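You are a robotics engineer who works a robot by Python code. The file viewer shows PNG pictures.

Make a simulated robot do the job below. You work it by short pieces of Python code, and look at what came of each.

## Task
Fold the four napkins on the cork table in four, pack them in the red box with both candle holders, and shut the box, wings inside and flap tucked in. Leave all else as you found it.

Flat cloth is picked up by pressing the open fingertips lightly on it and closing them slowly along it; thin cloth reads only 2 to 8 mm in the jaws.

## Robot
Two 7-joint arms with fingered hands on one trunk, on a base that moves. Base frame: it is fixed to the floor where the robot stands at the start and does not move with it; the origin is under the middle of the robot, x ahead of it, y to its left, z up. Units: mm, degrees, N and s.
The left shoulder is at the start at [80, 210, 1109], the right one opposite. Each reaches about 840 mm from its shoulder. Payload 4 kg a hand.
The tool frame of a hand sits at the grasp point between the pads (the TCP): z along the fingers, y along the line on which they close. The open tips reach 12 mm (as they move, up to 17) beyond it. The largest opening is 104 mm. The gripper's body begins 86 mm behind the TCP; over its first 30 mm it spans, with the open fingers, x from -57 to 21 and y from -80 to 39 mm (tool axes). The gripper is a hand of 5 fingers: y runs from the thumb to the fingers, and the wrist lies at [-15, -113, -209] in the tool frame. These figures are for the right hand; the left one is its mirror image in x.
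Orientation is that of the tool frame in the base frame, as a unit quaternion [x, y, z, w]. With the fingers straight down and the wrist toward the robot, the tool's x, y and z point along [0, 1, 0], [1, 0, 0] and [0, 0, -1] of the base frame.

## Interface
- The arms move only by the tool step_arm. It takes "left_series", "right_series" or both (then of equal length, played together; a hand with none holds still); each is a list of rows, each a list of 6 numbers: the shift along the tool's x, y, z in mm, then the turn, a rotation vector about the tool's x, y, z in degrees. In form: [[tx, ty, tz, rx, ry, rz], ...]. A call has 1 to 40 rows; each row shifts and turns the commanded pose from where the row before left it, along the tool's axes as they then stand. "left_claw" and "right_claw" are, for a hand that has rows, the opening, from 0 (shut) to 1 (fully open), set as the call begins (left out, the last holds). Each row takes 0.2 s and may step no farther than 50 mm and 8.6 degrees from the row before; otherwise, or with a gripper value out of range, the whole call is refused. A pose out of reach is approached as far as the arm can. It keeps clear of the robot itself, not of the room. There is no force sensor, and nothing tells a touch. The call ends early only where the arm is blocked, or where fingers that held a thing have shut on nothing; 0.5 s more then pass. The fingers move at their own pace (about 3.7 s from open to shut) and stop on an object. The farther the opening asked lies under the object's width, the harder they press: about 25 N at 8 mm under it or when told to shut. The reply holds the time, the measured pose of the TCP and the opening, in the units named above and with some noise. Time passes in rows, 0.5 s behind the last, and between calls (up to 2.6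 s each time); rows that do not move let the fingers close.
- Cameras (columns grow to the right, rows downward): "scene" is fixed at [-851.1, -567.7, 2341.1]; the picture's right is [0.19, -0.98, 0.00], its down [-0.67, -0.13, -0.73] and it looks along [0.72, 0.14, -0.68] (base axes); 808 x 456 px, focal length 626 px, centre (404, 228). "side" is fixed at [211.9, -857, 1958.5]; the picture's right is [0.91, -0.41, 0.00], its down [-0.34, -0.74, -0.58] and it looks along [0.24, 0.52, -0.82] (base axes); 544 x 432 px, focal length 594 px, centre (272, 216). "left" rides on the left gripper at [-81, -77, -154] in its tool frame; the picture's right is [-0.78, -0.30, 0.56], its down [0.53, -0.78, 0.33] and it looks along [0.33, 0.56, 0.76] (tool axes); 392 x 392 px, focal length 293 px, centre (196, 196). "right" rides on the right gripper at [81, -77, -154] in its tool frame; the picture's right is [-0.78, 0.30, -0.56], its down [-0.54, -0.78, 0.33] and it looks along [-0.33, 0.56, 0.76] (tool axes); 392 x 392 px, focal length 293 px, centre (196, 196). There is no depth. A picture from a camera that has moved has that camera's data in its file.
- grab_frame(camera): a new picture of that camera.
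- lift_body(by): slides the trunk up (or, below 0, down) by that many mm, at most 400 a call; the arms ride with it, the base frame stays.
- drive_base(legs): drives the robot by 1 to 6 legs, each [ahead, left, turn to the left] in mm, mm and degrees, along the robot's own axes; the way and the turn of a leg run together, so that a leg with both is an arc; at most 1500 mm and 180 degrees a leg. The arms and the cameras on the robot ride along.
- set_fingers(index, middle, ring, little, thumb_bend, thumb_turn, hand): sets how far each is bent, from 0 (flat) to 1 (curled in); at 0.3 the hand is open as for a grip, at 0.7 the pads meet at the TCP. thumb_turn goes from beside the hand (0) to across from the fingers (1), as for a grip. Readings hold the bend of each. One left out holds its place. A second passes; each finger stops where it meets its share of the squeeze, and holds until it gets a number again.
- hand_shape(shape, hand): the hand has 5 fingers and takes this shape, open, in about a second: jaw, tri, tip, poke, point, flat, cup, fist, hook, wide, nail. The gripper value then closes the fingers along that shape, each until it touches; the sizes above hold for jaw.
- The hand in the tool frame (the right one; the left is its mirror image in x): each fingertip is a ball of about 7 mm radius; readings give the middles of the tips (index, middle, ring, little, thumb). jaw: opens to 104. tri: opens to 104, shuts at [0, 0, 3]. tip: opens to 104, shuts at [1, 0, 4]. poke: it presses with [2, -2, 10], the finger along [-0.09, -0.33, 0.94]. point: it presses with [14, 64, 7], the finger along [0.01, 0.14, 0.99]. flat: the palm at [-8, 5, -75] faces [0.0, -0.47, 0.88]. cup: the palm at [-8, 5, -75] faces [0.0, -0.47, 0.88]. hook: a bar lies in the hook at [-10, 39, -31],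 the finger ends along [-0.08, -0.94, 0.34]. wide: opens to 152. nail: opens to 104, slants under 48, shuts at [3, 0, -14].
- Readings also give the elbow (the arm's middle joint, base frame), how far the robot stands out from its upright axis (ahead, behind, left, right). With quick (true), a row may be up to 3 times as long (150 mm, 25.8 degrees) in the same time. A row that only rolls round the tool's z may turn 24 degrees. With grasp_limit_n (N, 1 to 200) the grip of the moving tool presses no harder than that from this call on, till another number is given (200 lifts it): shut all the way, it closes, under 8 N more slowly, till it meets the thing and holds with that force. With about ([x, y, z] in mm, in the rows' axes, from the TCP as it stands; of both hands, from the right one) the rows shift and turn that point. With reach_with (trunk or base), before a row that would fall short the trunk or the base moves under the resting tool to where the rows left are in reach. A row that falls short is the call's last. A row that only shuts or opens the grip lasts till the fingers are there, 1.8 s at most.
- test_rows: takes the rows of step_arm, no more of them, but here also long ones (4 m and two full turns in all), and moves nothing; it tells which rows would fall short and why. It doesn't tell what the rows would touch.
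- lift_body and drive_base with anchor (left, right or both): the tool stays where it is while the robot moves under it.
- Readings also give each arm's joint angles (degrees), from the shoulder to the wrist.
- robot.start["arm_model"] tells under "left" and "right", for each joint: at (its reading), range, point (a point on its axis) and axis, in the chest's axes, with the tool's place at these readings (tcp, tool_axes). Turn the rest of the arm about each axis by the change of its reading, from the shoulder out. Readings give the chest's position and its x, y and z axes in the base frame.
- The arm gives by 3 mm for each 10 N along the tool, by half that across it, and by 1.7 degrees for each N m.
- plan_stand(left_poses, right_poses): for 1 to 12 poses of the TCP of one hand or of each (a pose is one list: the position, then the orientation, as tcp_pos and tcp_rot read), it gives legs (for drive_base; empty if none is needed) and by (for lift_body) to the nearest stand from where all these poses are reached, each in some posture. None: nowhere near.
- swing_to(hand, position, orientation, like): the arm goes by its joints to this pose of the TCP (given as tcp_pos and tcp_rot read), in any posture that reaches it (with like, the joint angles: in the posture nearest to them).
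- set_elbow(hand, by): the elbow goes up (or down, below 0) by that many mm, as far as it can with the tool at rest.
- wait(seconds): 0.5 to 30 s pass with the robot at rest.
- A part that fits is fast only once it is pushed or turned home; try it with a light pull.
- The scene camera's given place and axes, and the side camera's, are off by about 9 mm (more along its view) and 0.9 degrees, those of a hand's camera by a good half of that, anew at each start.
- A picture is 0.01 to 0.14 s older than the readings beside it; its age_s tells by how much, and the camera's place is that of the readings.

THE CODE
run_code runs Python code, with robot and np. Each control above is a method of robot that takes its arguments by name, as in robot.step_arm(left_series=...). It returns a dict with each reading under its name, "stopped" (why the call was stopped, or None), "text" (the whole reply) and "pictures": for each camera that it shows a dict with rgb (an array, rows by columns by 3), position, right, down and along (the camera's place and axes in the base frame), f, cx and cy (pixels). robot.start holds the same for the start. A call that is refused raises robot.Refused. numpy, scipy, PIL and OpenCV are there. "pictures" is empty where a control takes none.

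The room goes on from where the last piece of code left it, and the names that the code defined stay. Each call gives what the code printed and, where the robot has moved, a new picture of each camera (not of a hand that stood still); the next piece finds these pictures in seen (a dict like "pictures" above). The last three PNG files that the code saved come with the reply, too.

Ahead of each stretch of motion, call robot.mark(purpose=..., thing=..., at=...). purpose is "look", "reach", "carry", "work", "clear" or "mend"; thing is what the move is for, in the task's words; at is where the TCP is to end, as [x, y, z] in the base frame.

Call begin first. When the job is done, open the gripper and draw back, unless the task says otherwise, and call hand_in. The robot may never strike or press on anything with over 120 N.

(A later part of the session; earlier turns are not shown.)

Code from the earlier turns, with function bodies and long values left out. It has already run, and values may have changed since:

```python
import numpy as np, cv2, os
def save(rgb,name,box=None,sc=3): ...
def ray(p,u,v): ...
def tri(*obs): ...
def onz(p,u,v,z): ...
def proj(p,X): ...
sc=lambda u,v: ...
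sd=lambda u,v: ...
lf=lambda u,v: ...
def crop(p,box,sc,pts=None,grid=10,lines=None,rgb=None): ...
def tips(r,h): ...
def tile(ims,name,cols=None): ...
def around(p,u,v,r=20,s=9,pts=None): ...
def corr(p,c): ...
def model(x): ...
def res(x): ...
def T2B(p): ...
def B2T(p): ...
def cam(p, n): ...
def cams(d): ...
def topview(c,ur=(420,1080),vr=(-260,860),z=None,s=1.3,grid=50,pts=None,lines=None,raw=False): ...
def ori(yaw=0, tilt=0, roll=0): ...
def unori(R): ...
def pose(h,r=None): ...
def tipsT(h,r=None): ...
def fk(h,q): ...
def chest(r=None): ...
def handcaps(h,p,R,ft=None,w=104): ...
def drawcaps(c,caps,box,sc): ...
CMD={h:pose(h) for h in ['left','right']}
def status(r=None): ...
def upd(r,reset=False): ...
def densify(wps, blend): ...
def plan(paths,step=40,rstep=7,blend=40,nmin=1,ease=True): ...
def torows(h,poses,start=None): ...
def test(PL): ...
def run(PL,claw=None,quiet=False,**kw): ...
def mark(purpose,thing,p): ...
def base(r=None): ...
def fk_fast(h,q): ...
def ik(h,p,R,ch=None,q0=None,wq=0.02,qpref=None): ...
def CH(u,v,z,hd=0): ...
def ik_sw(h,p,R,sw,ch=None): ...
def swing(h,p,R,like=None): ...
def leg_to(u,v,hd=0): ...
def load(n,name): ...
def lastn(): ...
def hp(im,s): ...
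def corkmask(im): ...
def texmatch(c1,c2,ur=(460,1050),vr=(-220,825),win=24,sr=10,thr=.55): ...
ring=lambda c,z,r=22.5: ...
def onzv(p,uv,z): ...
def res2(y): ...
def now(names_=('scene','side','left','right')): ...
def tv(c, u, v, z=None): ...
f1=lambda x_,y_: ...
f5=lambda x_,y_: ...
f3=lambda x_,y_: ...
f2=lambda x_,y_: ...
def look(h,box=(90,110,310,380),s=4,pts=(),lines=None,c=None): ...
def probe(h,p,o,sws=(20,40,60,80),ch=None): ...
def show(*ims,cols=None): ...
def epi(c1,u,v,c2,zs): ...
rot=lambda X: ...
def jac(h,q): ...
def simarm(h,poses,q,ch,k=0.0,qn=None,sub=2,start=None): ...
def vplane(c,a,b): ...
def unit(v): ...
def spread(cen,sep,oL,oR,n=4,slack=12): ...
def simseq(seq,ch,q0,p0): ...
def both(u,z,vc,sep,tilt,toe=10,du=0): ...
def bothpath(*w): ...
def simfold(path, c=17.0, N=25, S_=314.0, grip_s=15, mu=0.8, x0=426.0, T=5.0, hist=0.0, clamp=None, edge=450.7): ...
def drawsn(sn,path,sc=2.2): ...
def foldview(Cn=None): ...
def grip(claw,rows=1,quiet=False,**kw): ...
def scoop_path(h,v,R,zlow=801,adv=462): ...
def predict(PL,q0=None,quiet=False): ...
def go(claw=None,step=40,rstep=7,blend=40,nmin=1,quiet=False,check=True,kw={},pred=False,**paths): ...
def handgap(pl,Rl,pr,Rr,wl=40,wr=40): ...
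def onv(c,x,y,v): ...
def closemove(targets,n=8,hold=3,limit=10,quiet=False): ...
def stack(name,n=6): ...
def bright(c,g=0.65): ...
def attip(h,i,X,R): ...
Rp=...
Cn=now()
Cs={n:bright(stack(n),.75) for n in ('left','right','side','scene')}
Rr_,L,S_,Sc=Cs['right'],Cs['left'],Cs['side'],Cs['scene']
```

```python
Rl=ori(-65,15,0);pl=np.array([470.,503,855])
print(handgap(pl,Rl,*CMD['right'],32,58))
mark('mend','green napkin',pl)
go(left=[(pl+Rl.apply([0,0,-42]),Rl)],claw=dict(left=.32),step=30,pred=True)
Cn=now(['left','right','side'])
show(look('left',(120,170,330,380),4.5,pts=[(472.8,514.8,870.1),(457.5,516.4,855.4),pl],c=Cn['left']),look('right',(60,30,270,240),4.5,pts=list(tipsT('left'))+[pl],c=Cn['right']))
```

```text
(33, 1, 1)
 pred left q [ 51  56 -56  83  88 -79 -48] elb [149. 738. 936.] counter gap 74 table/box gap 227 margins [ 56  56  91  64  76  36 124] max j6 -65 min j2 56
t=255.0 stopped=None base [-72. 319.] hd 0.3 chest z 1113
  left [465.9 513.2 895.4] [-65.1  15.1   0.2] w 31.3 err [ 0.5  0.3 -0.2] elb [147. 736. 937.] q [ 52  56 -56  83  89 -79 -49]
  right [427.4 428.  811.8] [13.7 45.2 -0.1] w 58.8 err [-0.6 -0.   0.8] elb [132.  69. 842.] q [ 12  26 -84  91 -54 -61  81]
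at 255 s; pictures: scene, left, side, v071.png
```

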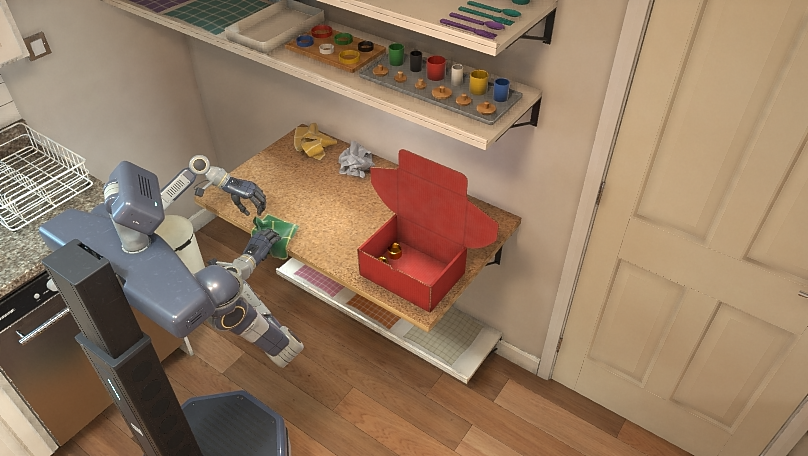

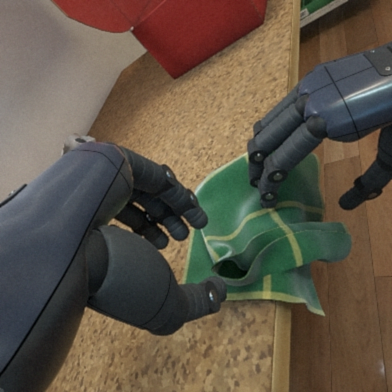

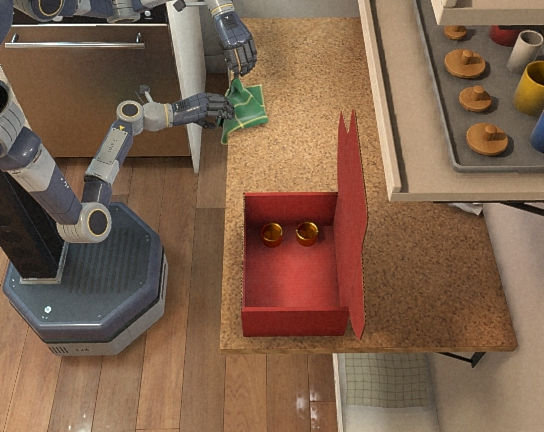

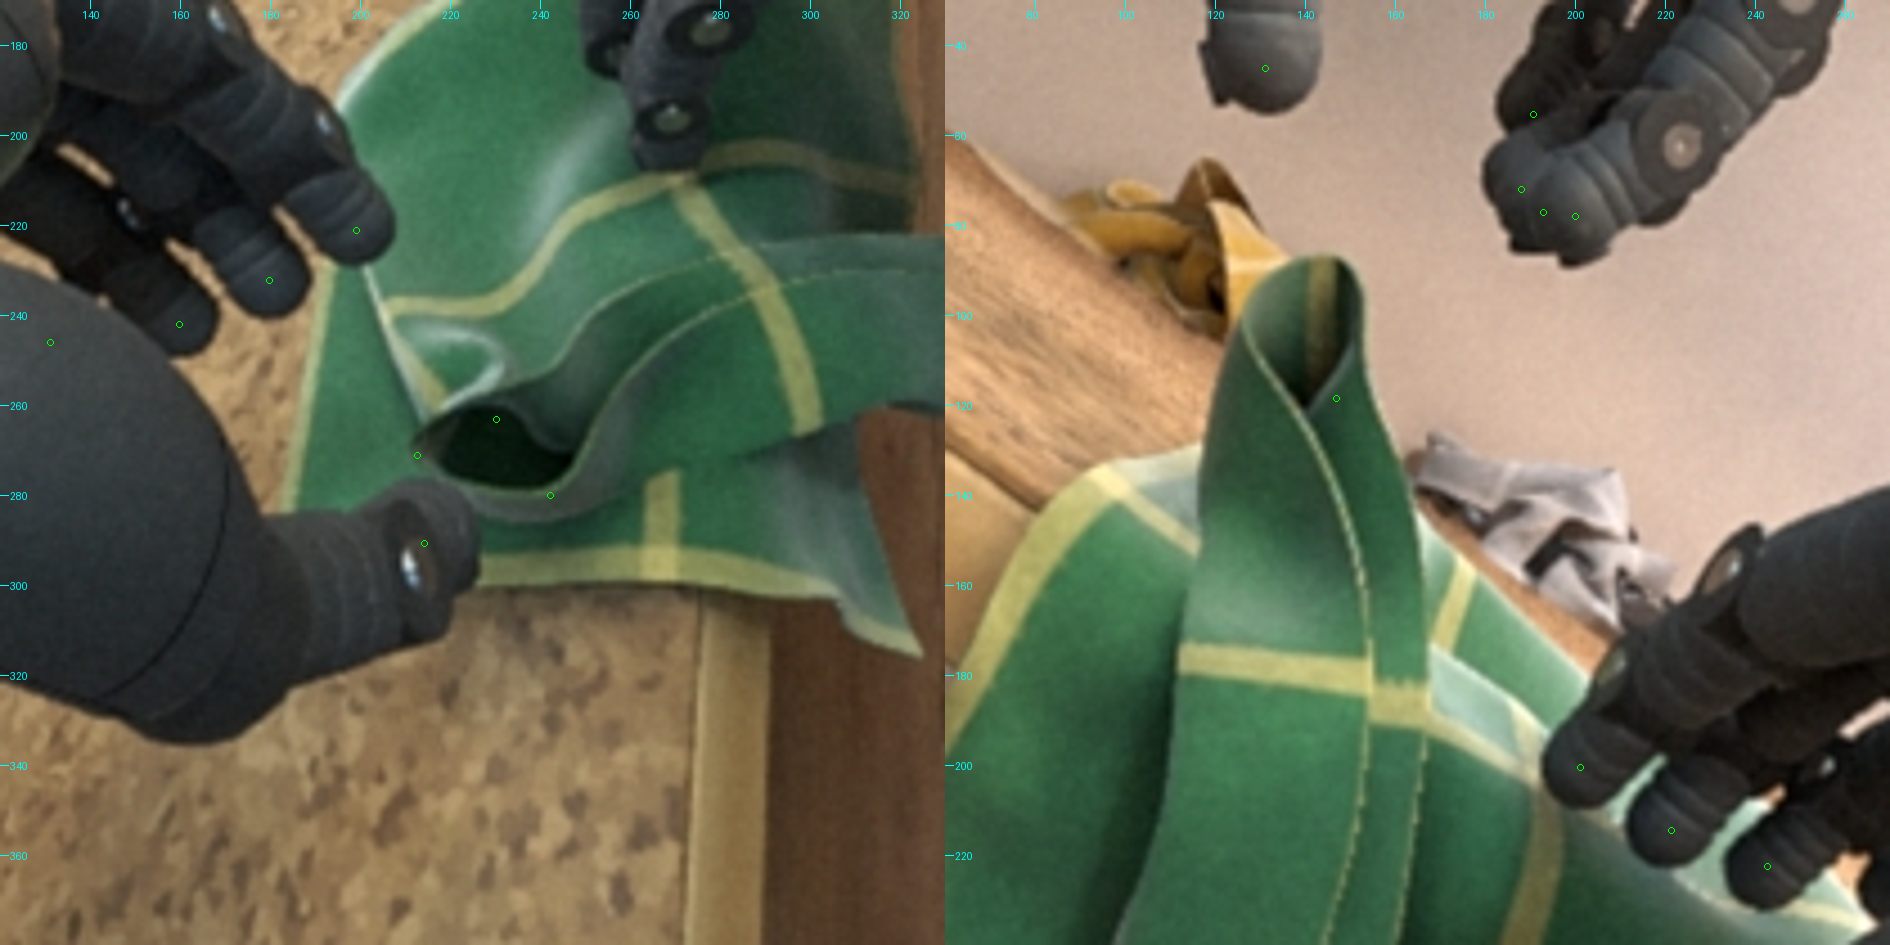

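```python
pl=np.array([468.,505,851])
go(left=[(pl,Rl)],step=14,quiet=True)
closemove({'left':(pl,Rl)},n=3,hold=4)
print(tipsT('left').round(1))
Cn=now()
show(look('left',(120,150,392,380),3.6,c=Cn['left']),look('right',(20,60,290,340),3.3,c=Cn['right']))
```

```text
t=259.3 stopped=None base [-72. 319.] hd 0.3 chest z 1113
  left [469.4 505.2 851.1] [-65.1  15.1  -0. ] w 0.0 err [1.4 0.2 0.1] elb [138. 723. 917.] q [ 51  51 -58  81  86 -76 -53]
  right [427.4 428.  811.7] [13.7 45.2 -0.1] w 58.8 err [-0.6 -0.   0.7] elb [132.  69. 842.] q [ 12  26 -84  91 -54 -61  81]
[[465.3 497.  847.3]
 [480.3 507.8 845.9]
 [493.8 517.3 851. ]
 [507.7 524.6 864.9]
 [465.8 510.5 844. ]]
at 259 s; pictures: scene, left, side, v072.png
```

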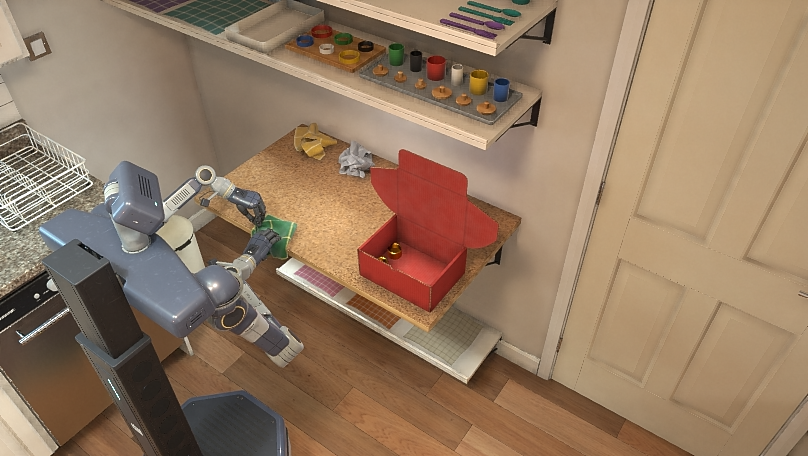

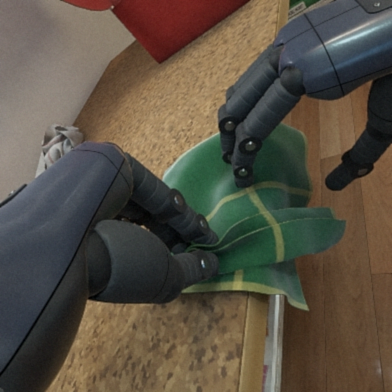

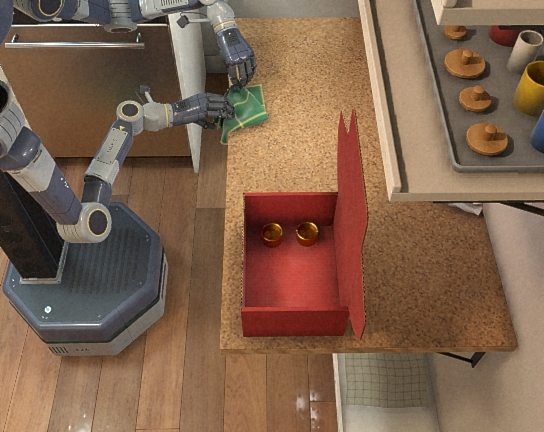

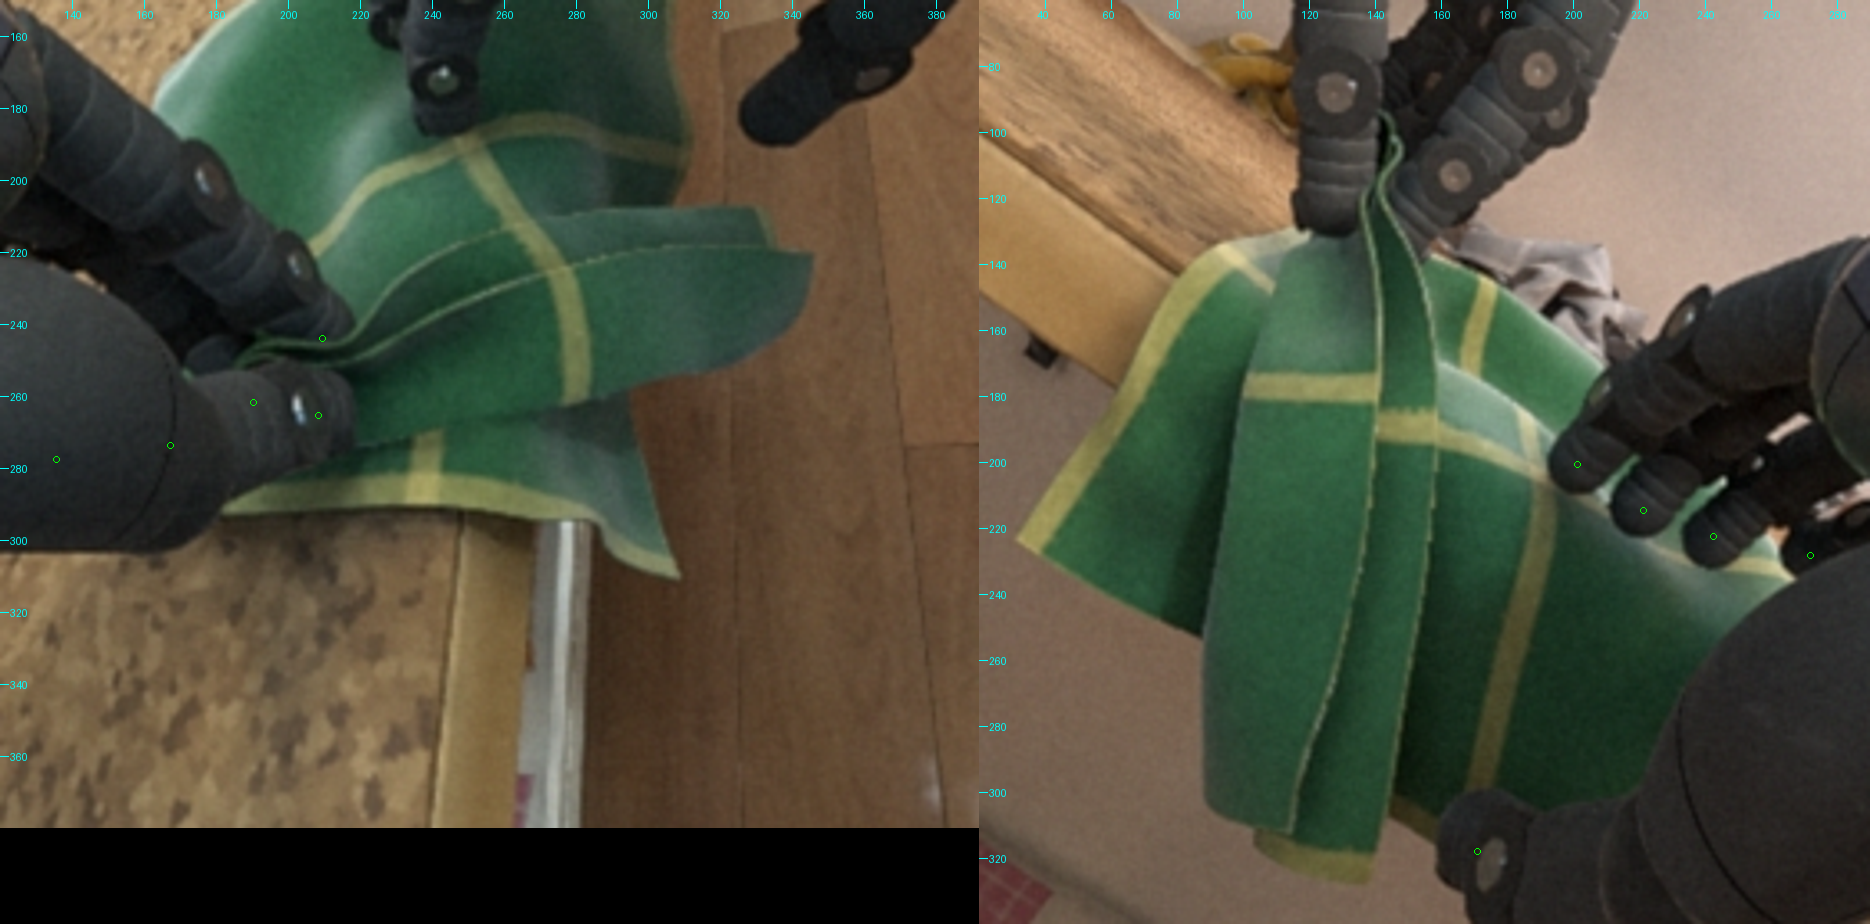

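```python
L,Rr_=Cn['left'],Cn['right']
ci,_=tri((L,345.5,220),(Rr_,115,312));print('inner',ci,_)
co,_=tri((L,329.5,207.5),(Rr_,138.5,328));print('outer',co,_)
mi,_=tri((L,272,224),(Rr_,141,177));print('inner mid',mi,_)
mo,_=tri((L,262,213),(Rr_,158,189));print('outer mid',mo,_)
print('inner curl mid',tri((L,280,261),(Rr_,101,177)))
print('inner curl low',tri((L,338,242),(Rr_,88,299)))
print('line end',tri((L,311,194),(Rr_,171,303)))
print('N_L',tri((L,309,310),(Rr_,31,224)))
```

```text
inner [403.  447.5 767.6] [0.3, 0.3]
outer [417.  428.4 758.2] [1.0, 1.0]
inner mid [431.3 479.2 828.5] [1.1, 1.1]
outer mid [440.8 467.6 826.5] [0.9, 0.9]
inner curl mid (array([431.9, 498.1, 814. ]), [0.5, 0.5])
inner curl low (array([411.2, 462.1, 759.9]), [1.0, 1.0])
line end (array([426.5, 421.5, 776.2]), [0.8, 0.8])
N_L (array([431.8, 515.5, 765.5]), [0.8, 0.8])
at 259 s; pictures: none, as the robot has not moved
```

```python
mark('mend','green napkin',(425,450,1050))
go(left=[((472,503,872),ori(-60,15,0)),((470,485,960),ori(-40,15,5)),((425,450,1060),ori(-20,15,10))],
   right=[((402,375,822),ori(14,42,5)),((395,300,865),ori(12,32,25)),((410,270,930),ori(10,22,45))],claw=dict(right=.4),step=[18,25,25],blend=30,pred=True)
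upd(robot.wait(seconds=0.5))
Cn=now()
show(crop(Cn['side'],(160,0,300,190),5),crop(Cn['scene'],(210,160,350,300),6.8),look('left',(100,100,392,392),3,c=Cn['left']),look('right',(0,0,392,392),2.4,c=Cn['right']),cols=2)
```

```text
pred left q [ 37  80 -52 115  51 -96  33] elb [ 234.  728. 1050.] counter gap 73 table/box gap 238 margins [ 55  44  89  32  79  19 120] max j6 -72 min j2 51
 pred right q [ 67  53 -94 122  29 -41  78] elb [  86. -113.  936.] counter gap 743 table/box gap 254 margins [ 40  71  35  24 111  56  92] max j6 -41 min j2 19
t=263.1 stopped=None base [-72. 319.] hd 0.3 chest z 1113
  left [ 426.5  449.9 1060.3] [-19.9  15.   10.2] w 0.0 err [ 1.5 -0.1  0.3] elb [ 231.  727. 1052.] q [ 38  80 -52 116  52 -96  33]
  right [409.4 269.4 929.8] [10.1 22.1 45. ] w 40.9 err [-0.6 -0.6 -0.2] elb [  88. -119.  939.] q [ 67  54 -95 123  28 -41  80]
at 264 s; pictures: scene, right, left, side, v073.png
```

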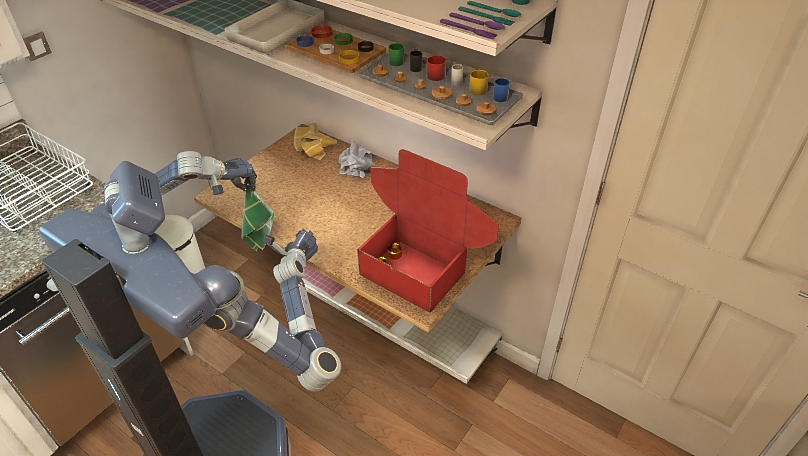

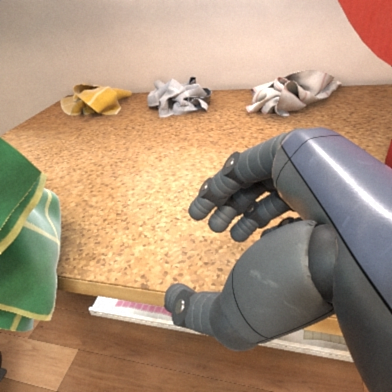

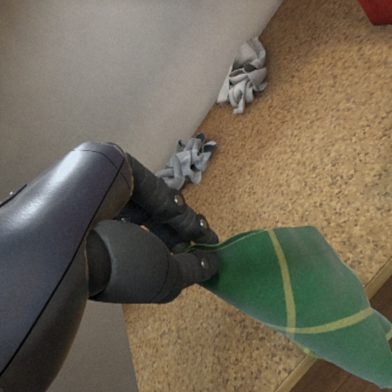

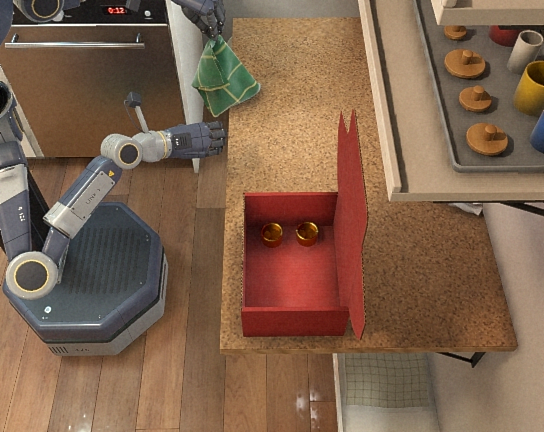

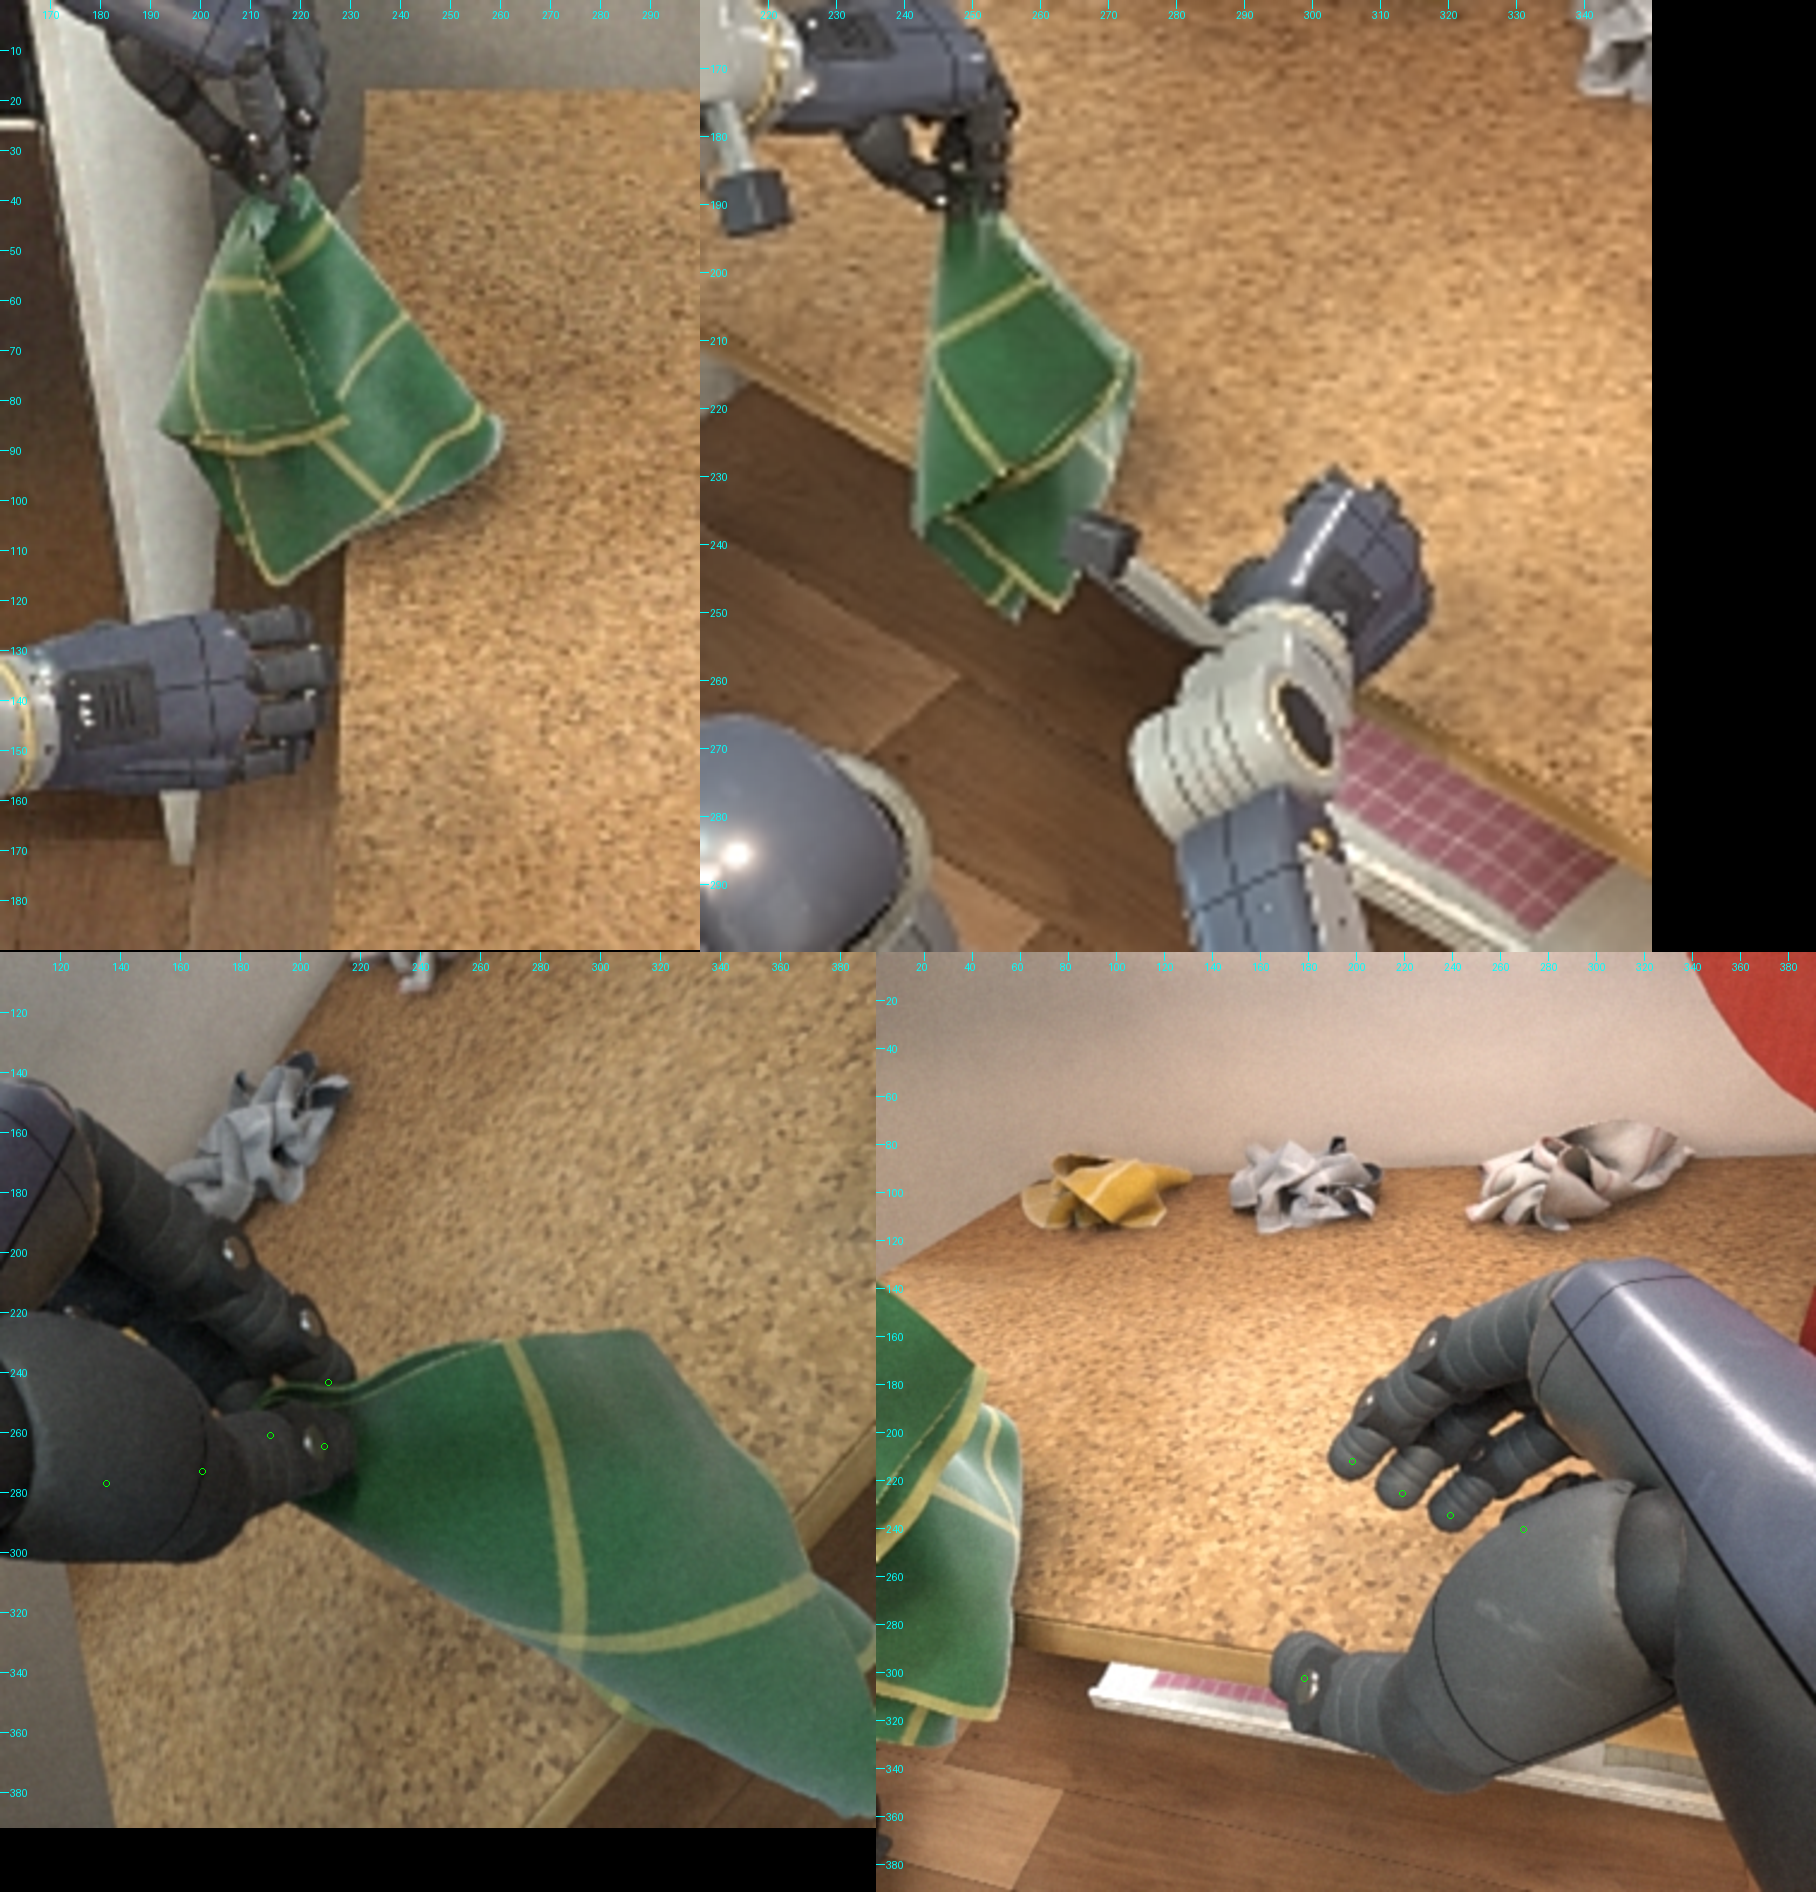

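```python
Cs={n:bright(stack(n),.75) for n in ('left','right','side','scene')}
Rr_,L,S_,Sc=Cs['right'],Cs['left'],Cs['side'],Cs['scene']
show(crop(Rr_,(0,120,100,260),7,grid=20),crop(S_,(185,30,265,120),11,grid=5),crop(Sc,(235,185,285,255),14,grid=5),crop(L,(200,200,392,392),4.8,grid=20),cols=2)
```

```text
at 264 s; pictures: v074.png
```

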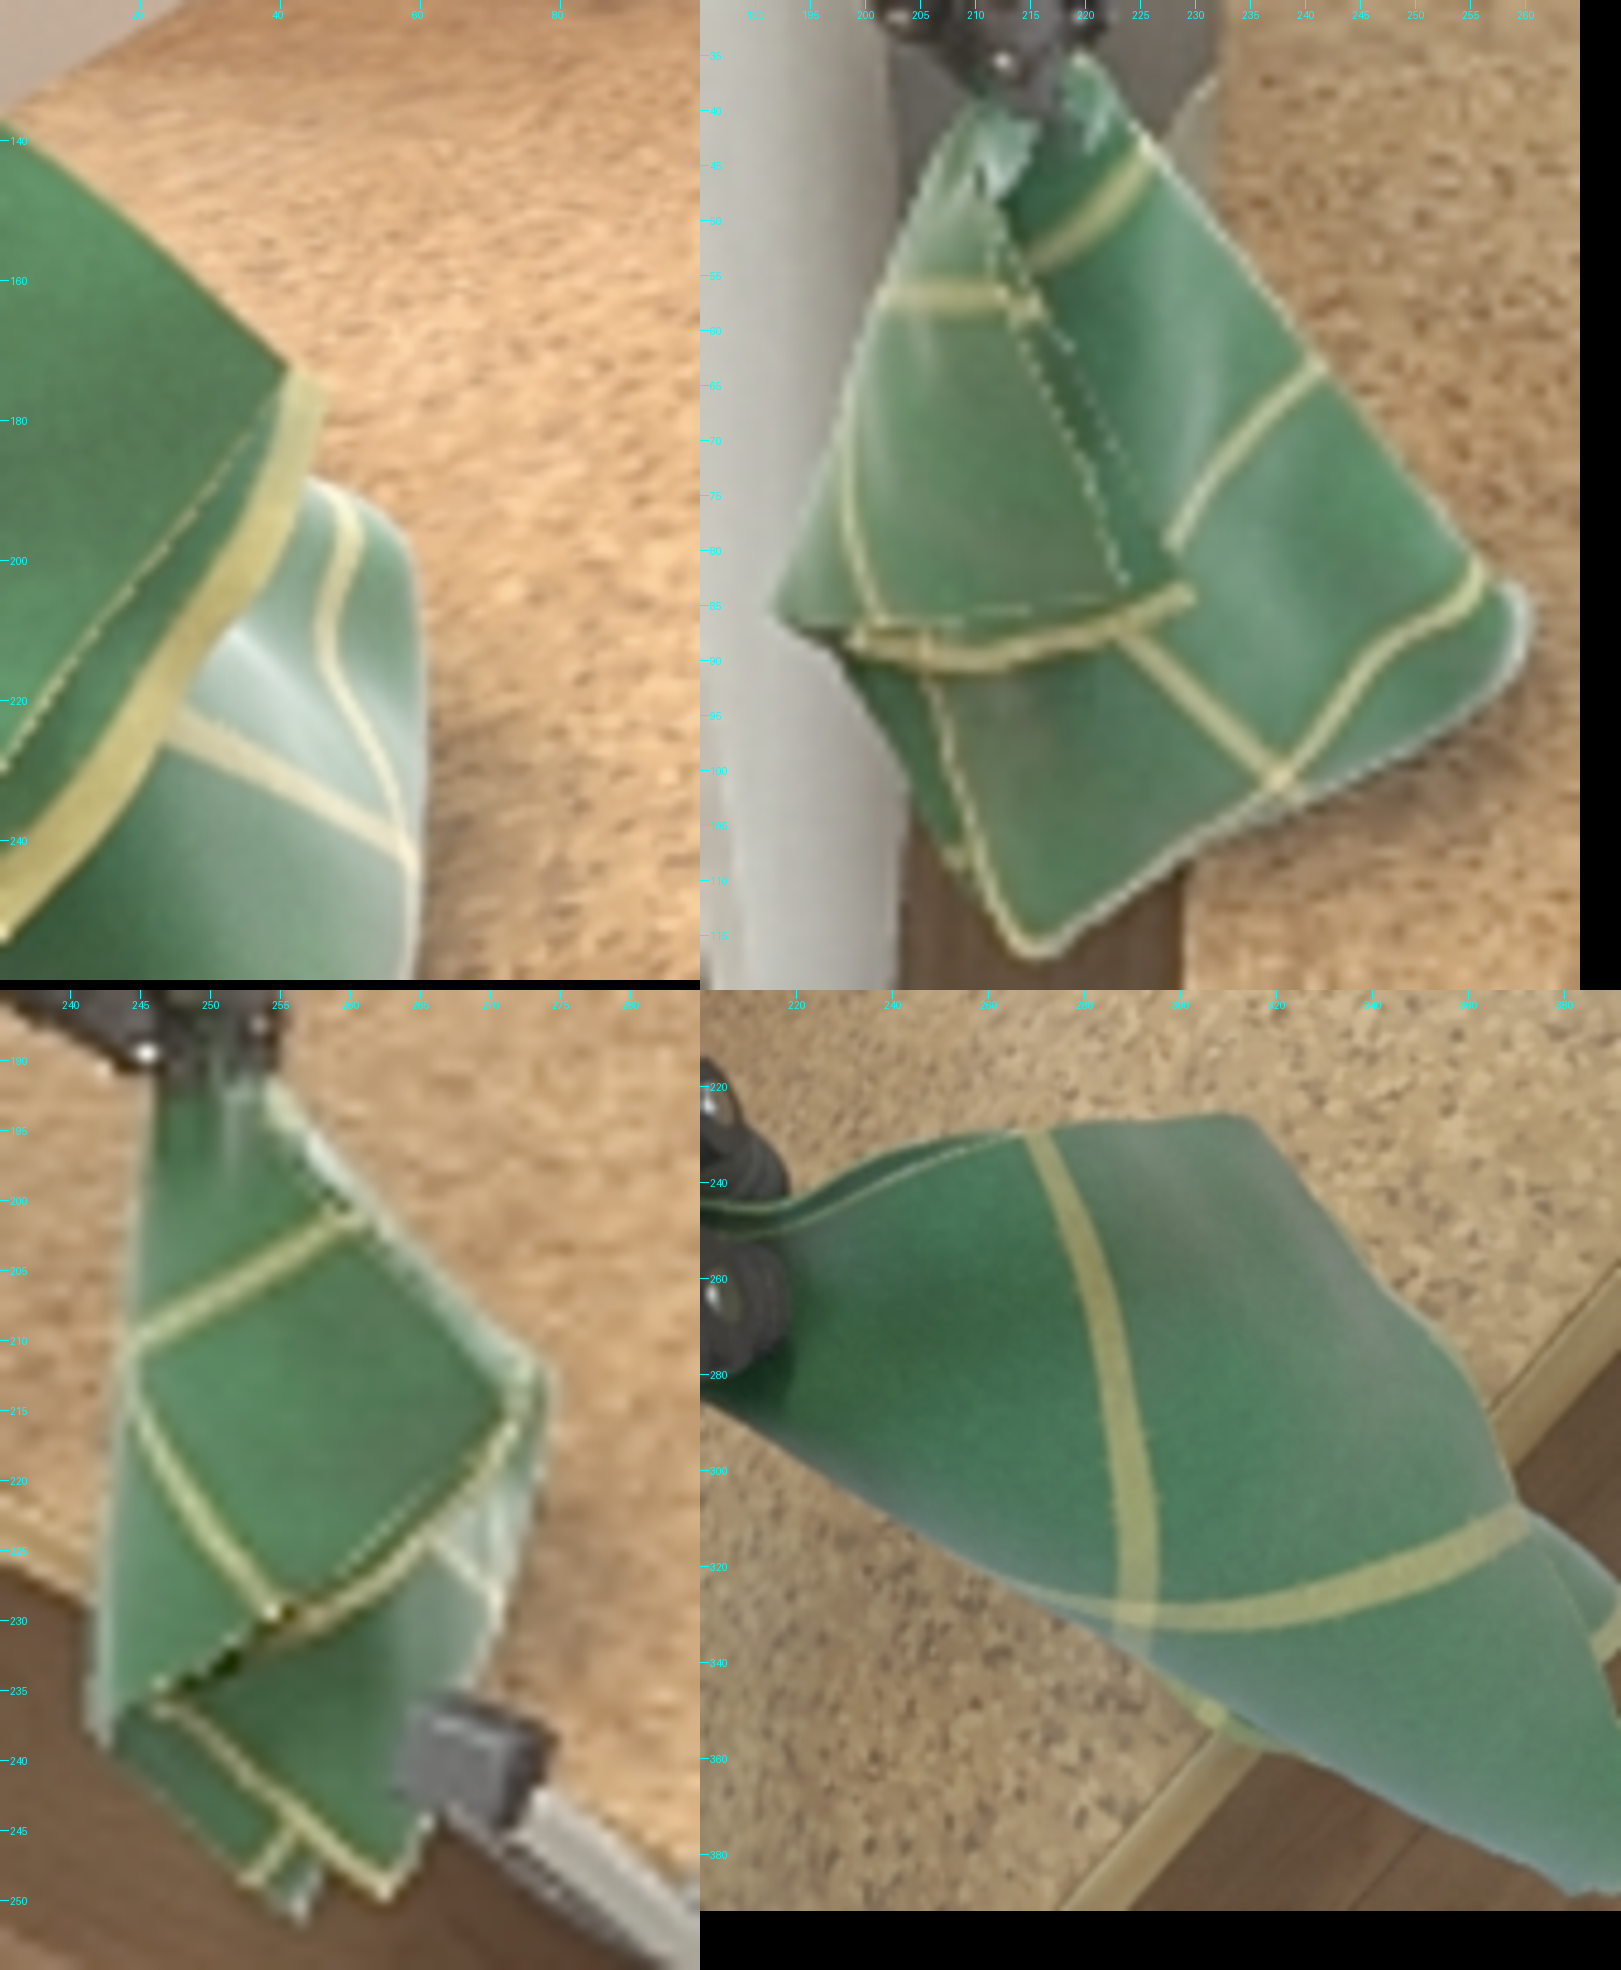

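```python
ci,_=tri((Rr_,41.5,173),(S_,224,84),(Sc,271,213));print('inner',ci,_)
co,_=tri((Rr_,47,175),(S_,230,84.3));print('outer',co,_)
mi,_=tri((L,269,229),(S_,213,57.5),(Sc,260,201));print('short mid',mi,_)
lq,_=tri((L,372,310),(S_,201.5,87),(Sc,254.7,230));print('long quarter',lq,_)
cc,_=tri((L,291,330),(Sc,244.5,211));print('cell cross',cc,_)
a=unit(mi-ci);b=unit(lq-ci);n=np.cross(a,b);print(a,b,unit(n),a@b)
print('M',tri((Rr_,49,190),(S_,256,82)),'C',tri((S_,215,116.5),(Sc,262.3,249.5)))
```

```text
inner [448.5 397.1 957.6] [1.7, 3.5, 5.1]
outer [460.7 405.7 945. ] [0.7, 0.7]
short mid [ 425.9  412.6 1023.2] [0.6, 1.3, 0.9]
long quarter [387.9 421.4 921.4] [0.5, 0.1, 0.4]
cell cross [395.  462.5 978.2] [0.3, 0.3]
[-0.32  0.22  0.92] [-0.81  0.33 -0.48] [-0.41 -0.91  0.07] -0.11841939984505645
M (array([523. , 482.5, 880. ]), [0.5, 0.5]) C (array([411.6, 436.8, 801.6]), [0.1, 0.1])
at 264 s; pictures: none, as the robot has not moved
```

```python
mark('mend','green napkin',(420,340,1000))
go(left=[((462,452,1075),ori(-88,12,5))],right=[((420,335,1000),ori(10,12,58))],claw=dict(right=.36),step=25,rstep=7,pred=True)
upd(robot.wait(seconds=0.5))
Cs={n:bright(stack(n,3),.75) for n in ('left','right','side','scene')}
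Rr_,L,S_,Sc=Cs['right'],Cs['left'],Cs['side'],Cs['scene']
show(look('right',(0,100,260,360),3.6,c=Rr_),crop(S_,(180,10,290,130),8,grid=5),crop(Sc,(230,170,310,260),10.5,grid=5),crop(L,(150,120,392,392),3.5,grid=20),cols=2)
```

```text
pred left q [ 31  82 -41  68 100 -99 -50] elb [ 254.  701. 1055.] counter gap 118 table/box gap 233 margins [ 66  42  95  32  64  16 122] max j6 -86 min j2 76
 pred right q [ 50  65 -81 115  51 -41  84] elb [ 168. -104.  984.] counter gap 916 table/box gap 213 margins [ 41  59  53  25 113  74  88] max j6 -41 min j2 55
t=266.4 stopped=None base [-72. 319.] hd 0.3 chest z 1113
  left [ 463.8  451.3 1075.1] [-87.8  12.3   5. ] w 0.0 err [ 1.8 -0.7  0.1] elb [ 255.  697. 1051.] q [  31   81  -39   69   99 -100  -50]
  right [ 419.2  334.7 1000.2] [10.6 12.7 58.1] w 38.6 err [-0.8 -0.3  0.2] elb [ 167. -105.  978.] q [ 50  64 -80 116  50 -41  84]
at 267 s; pictures: scene, right, left, side, v075.png
```

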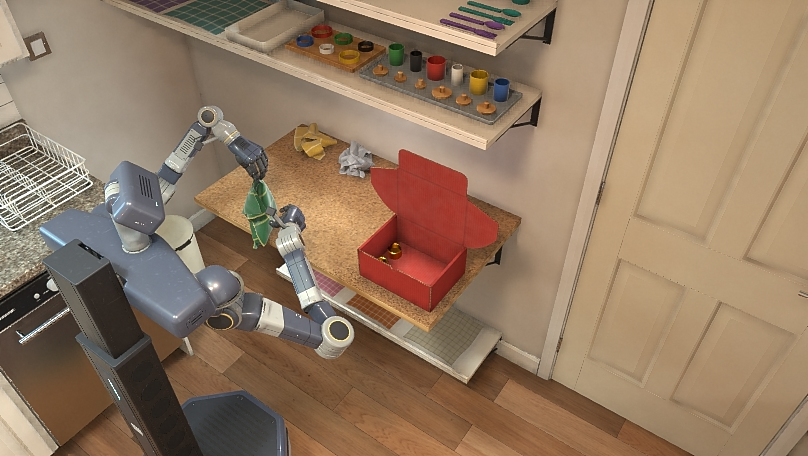

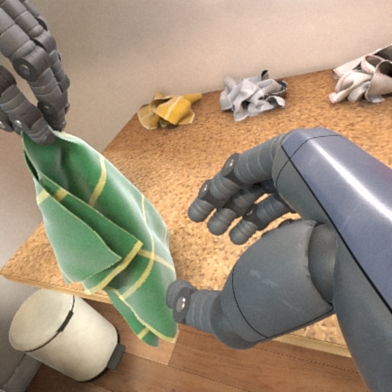

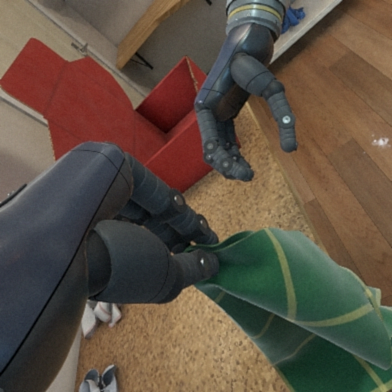

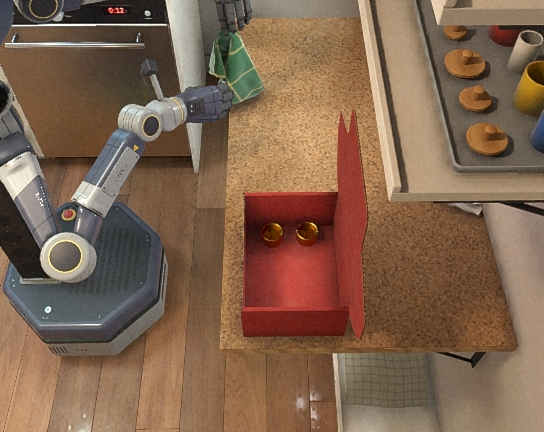

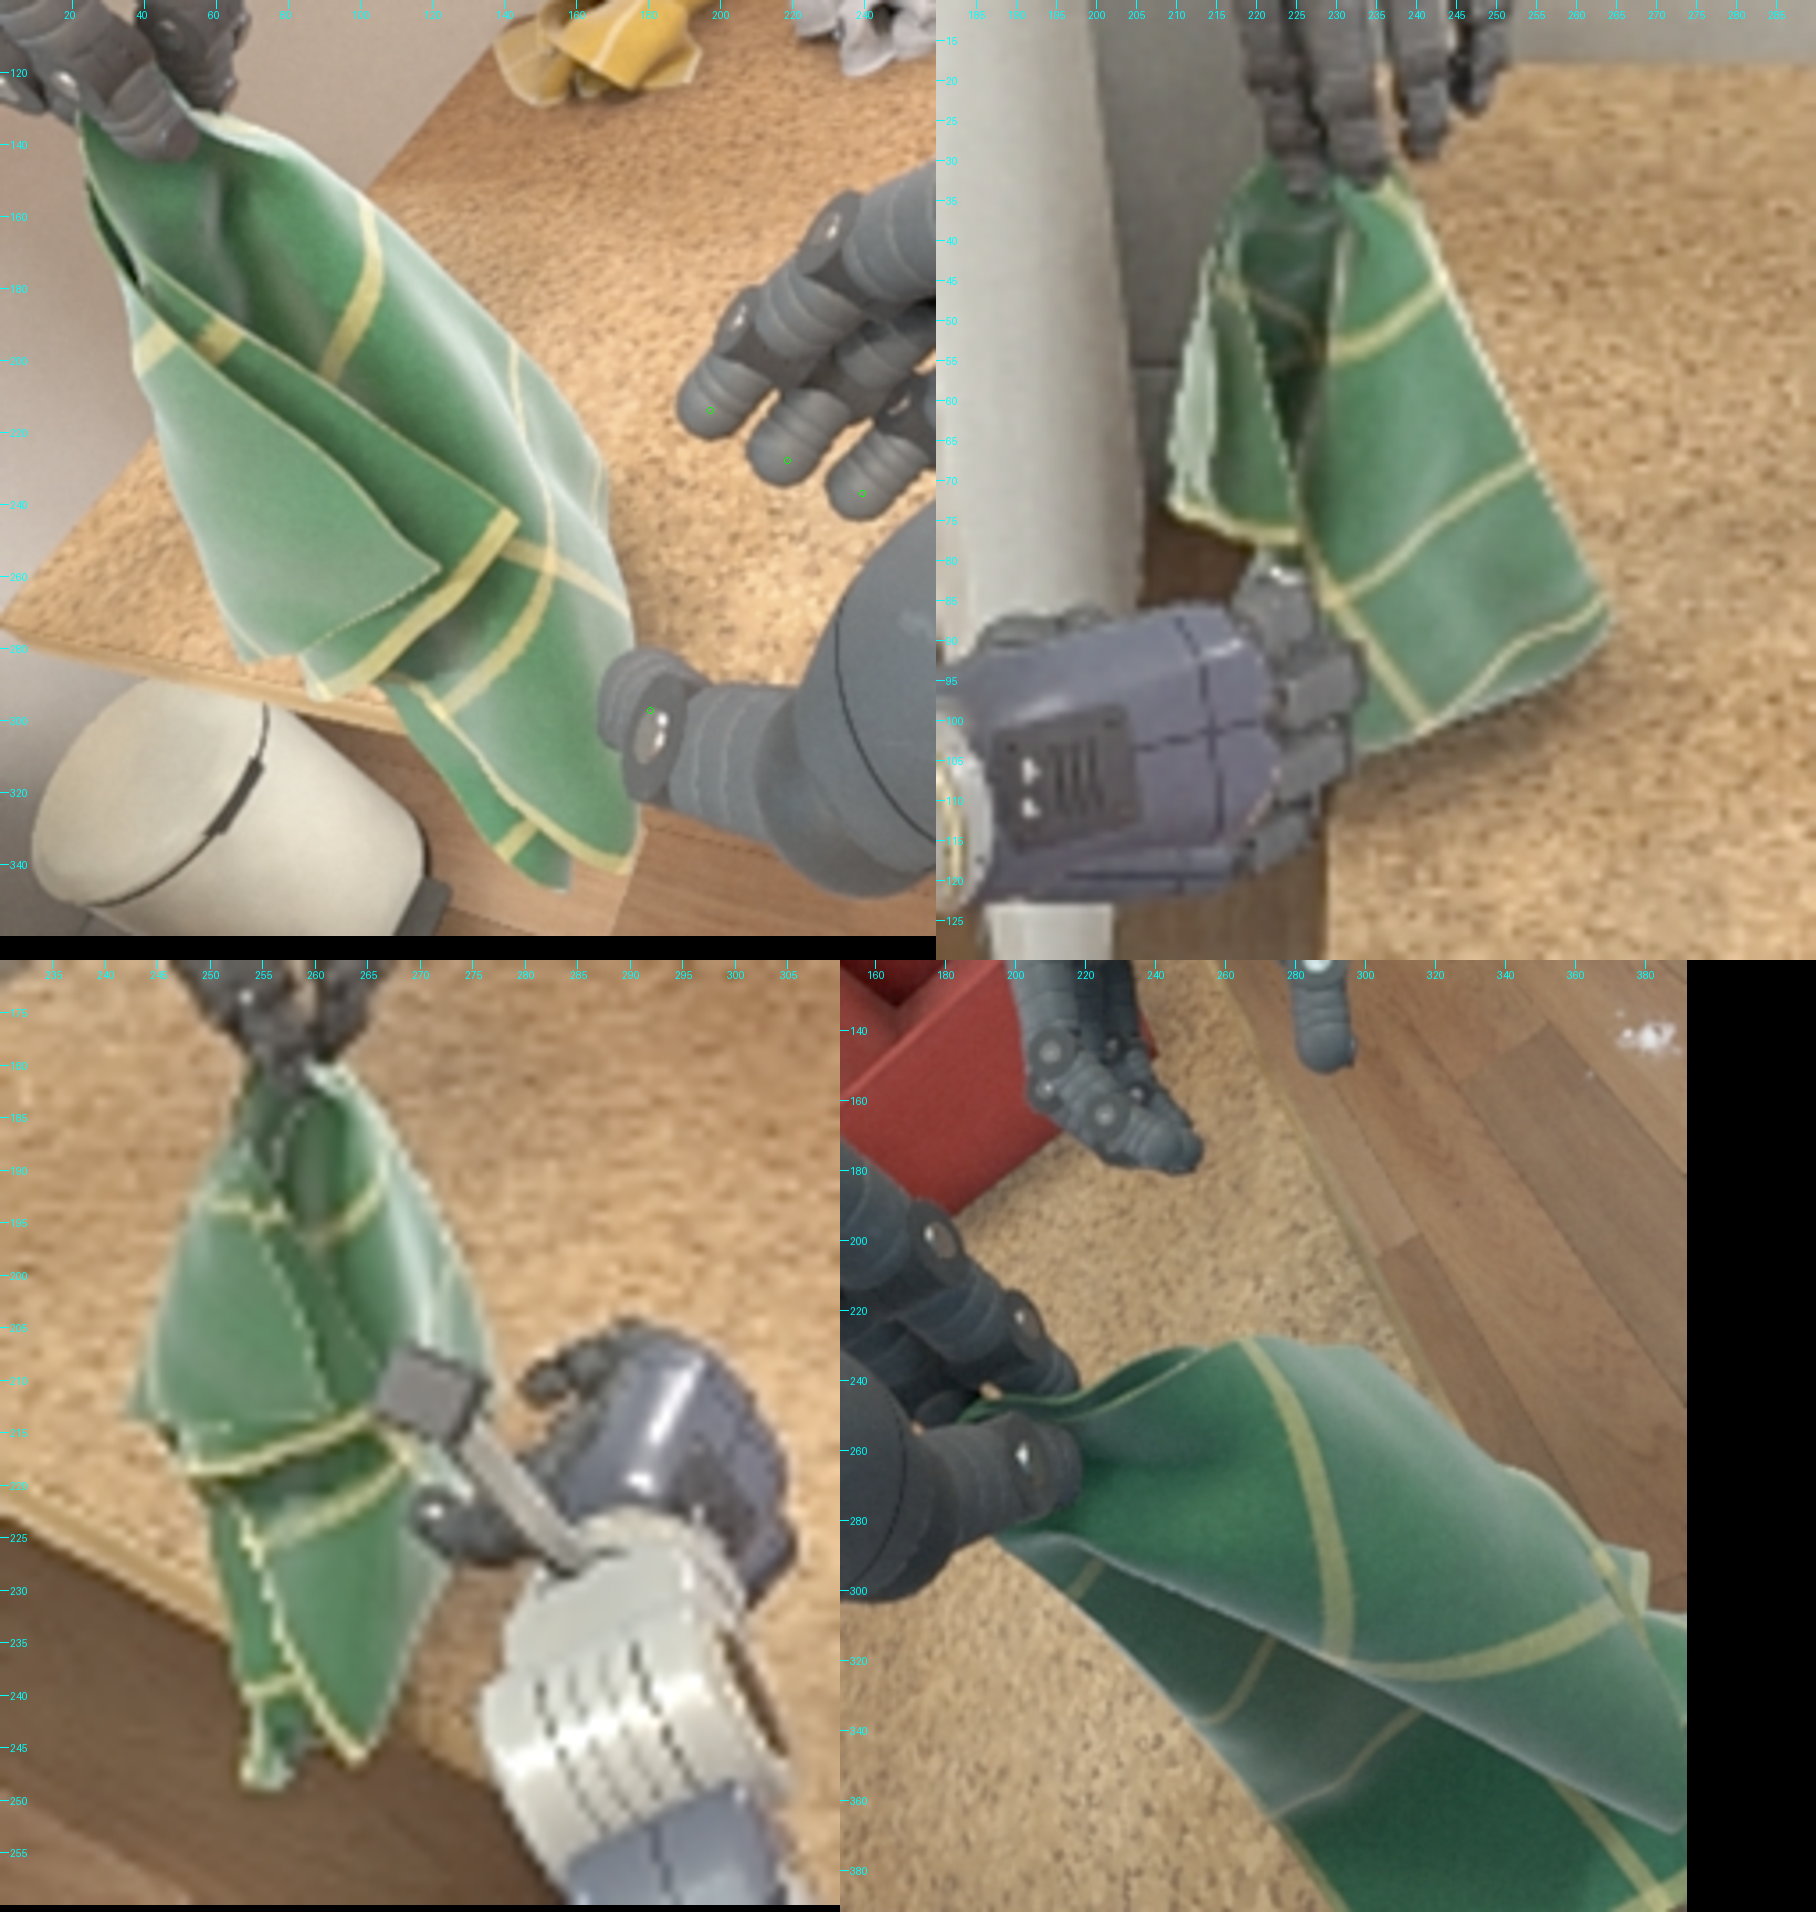

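```python
ci,_=tri((Rr_,122,258),(Sc,261.3,213),(S_,214.5,73.5));print('inner',ci,_,tri((Rr_,122,258),(Sc,261.3,213)))
co,_=tri((Rr_,144,242),(S_,225.5,77.5));print('outer',co,_)
mi,_=tri((Rr_,46.5,191),(L,266,227),(Sc,253.7,193.3));print('inner short mid',mi,_)
mo,_=tri((Rr_,64,191.5),(Sc,256.8,194));print('outer short mid',mo,_)
lo,_=tri((Rr_,88,293),(Sc,247.5,219),(S_,209.3,73));print('outer long',lo,_)
li,_=tri((Rr_,70,284),(L,372,306));print('inner long quarter',li,_)
for c_,m_,l_ in ((ci,mi,li),(co,mo,lo)):
    a=unit(m_-c_);b=unit(l_-c_);print(a.round(2),b.round(2),unit(np.cross(a,b)).round(2))
```

```text
inner [424.8 415.5 972. ] [1.2, 0.9, 1.3] (array([430.7, 424.5, 963.6]), [0.4, 0.4])
outer [450.6 413.6 960.2] [0.9, 0.9]
inner short mid [ 427.5  437.7 1044.5] [1.2, 0.6, 0.9]
outer short mid [ 433.7  430.6 1039.6] [0.1, 0.1]
outer long [406.4 470.2 929.8] [3.7, 1.4, 4.8]
inner long quarter [407.  480.3 949.8] [1.0, 1.0]
[0.04 0.29 0.96] [-0.25  0.92 -0.31] [-0.97 -0.23  0.11]
[-0.2   0.2   0.96] [-0.57  0.73 -0.39] [-0.78 -0.63 -0.03]
at 267 s; pictures: none, as the robot has not moved
```

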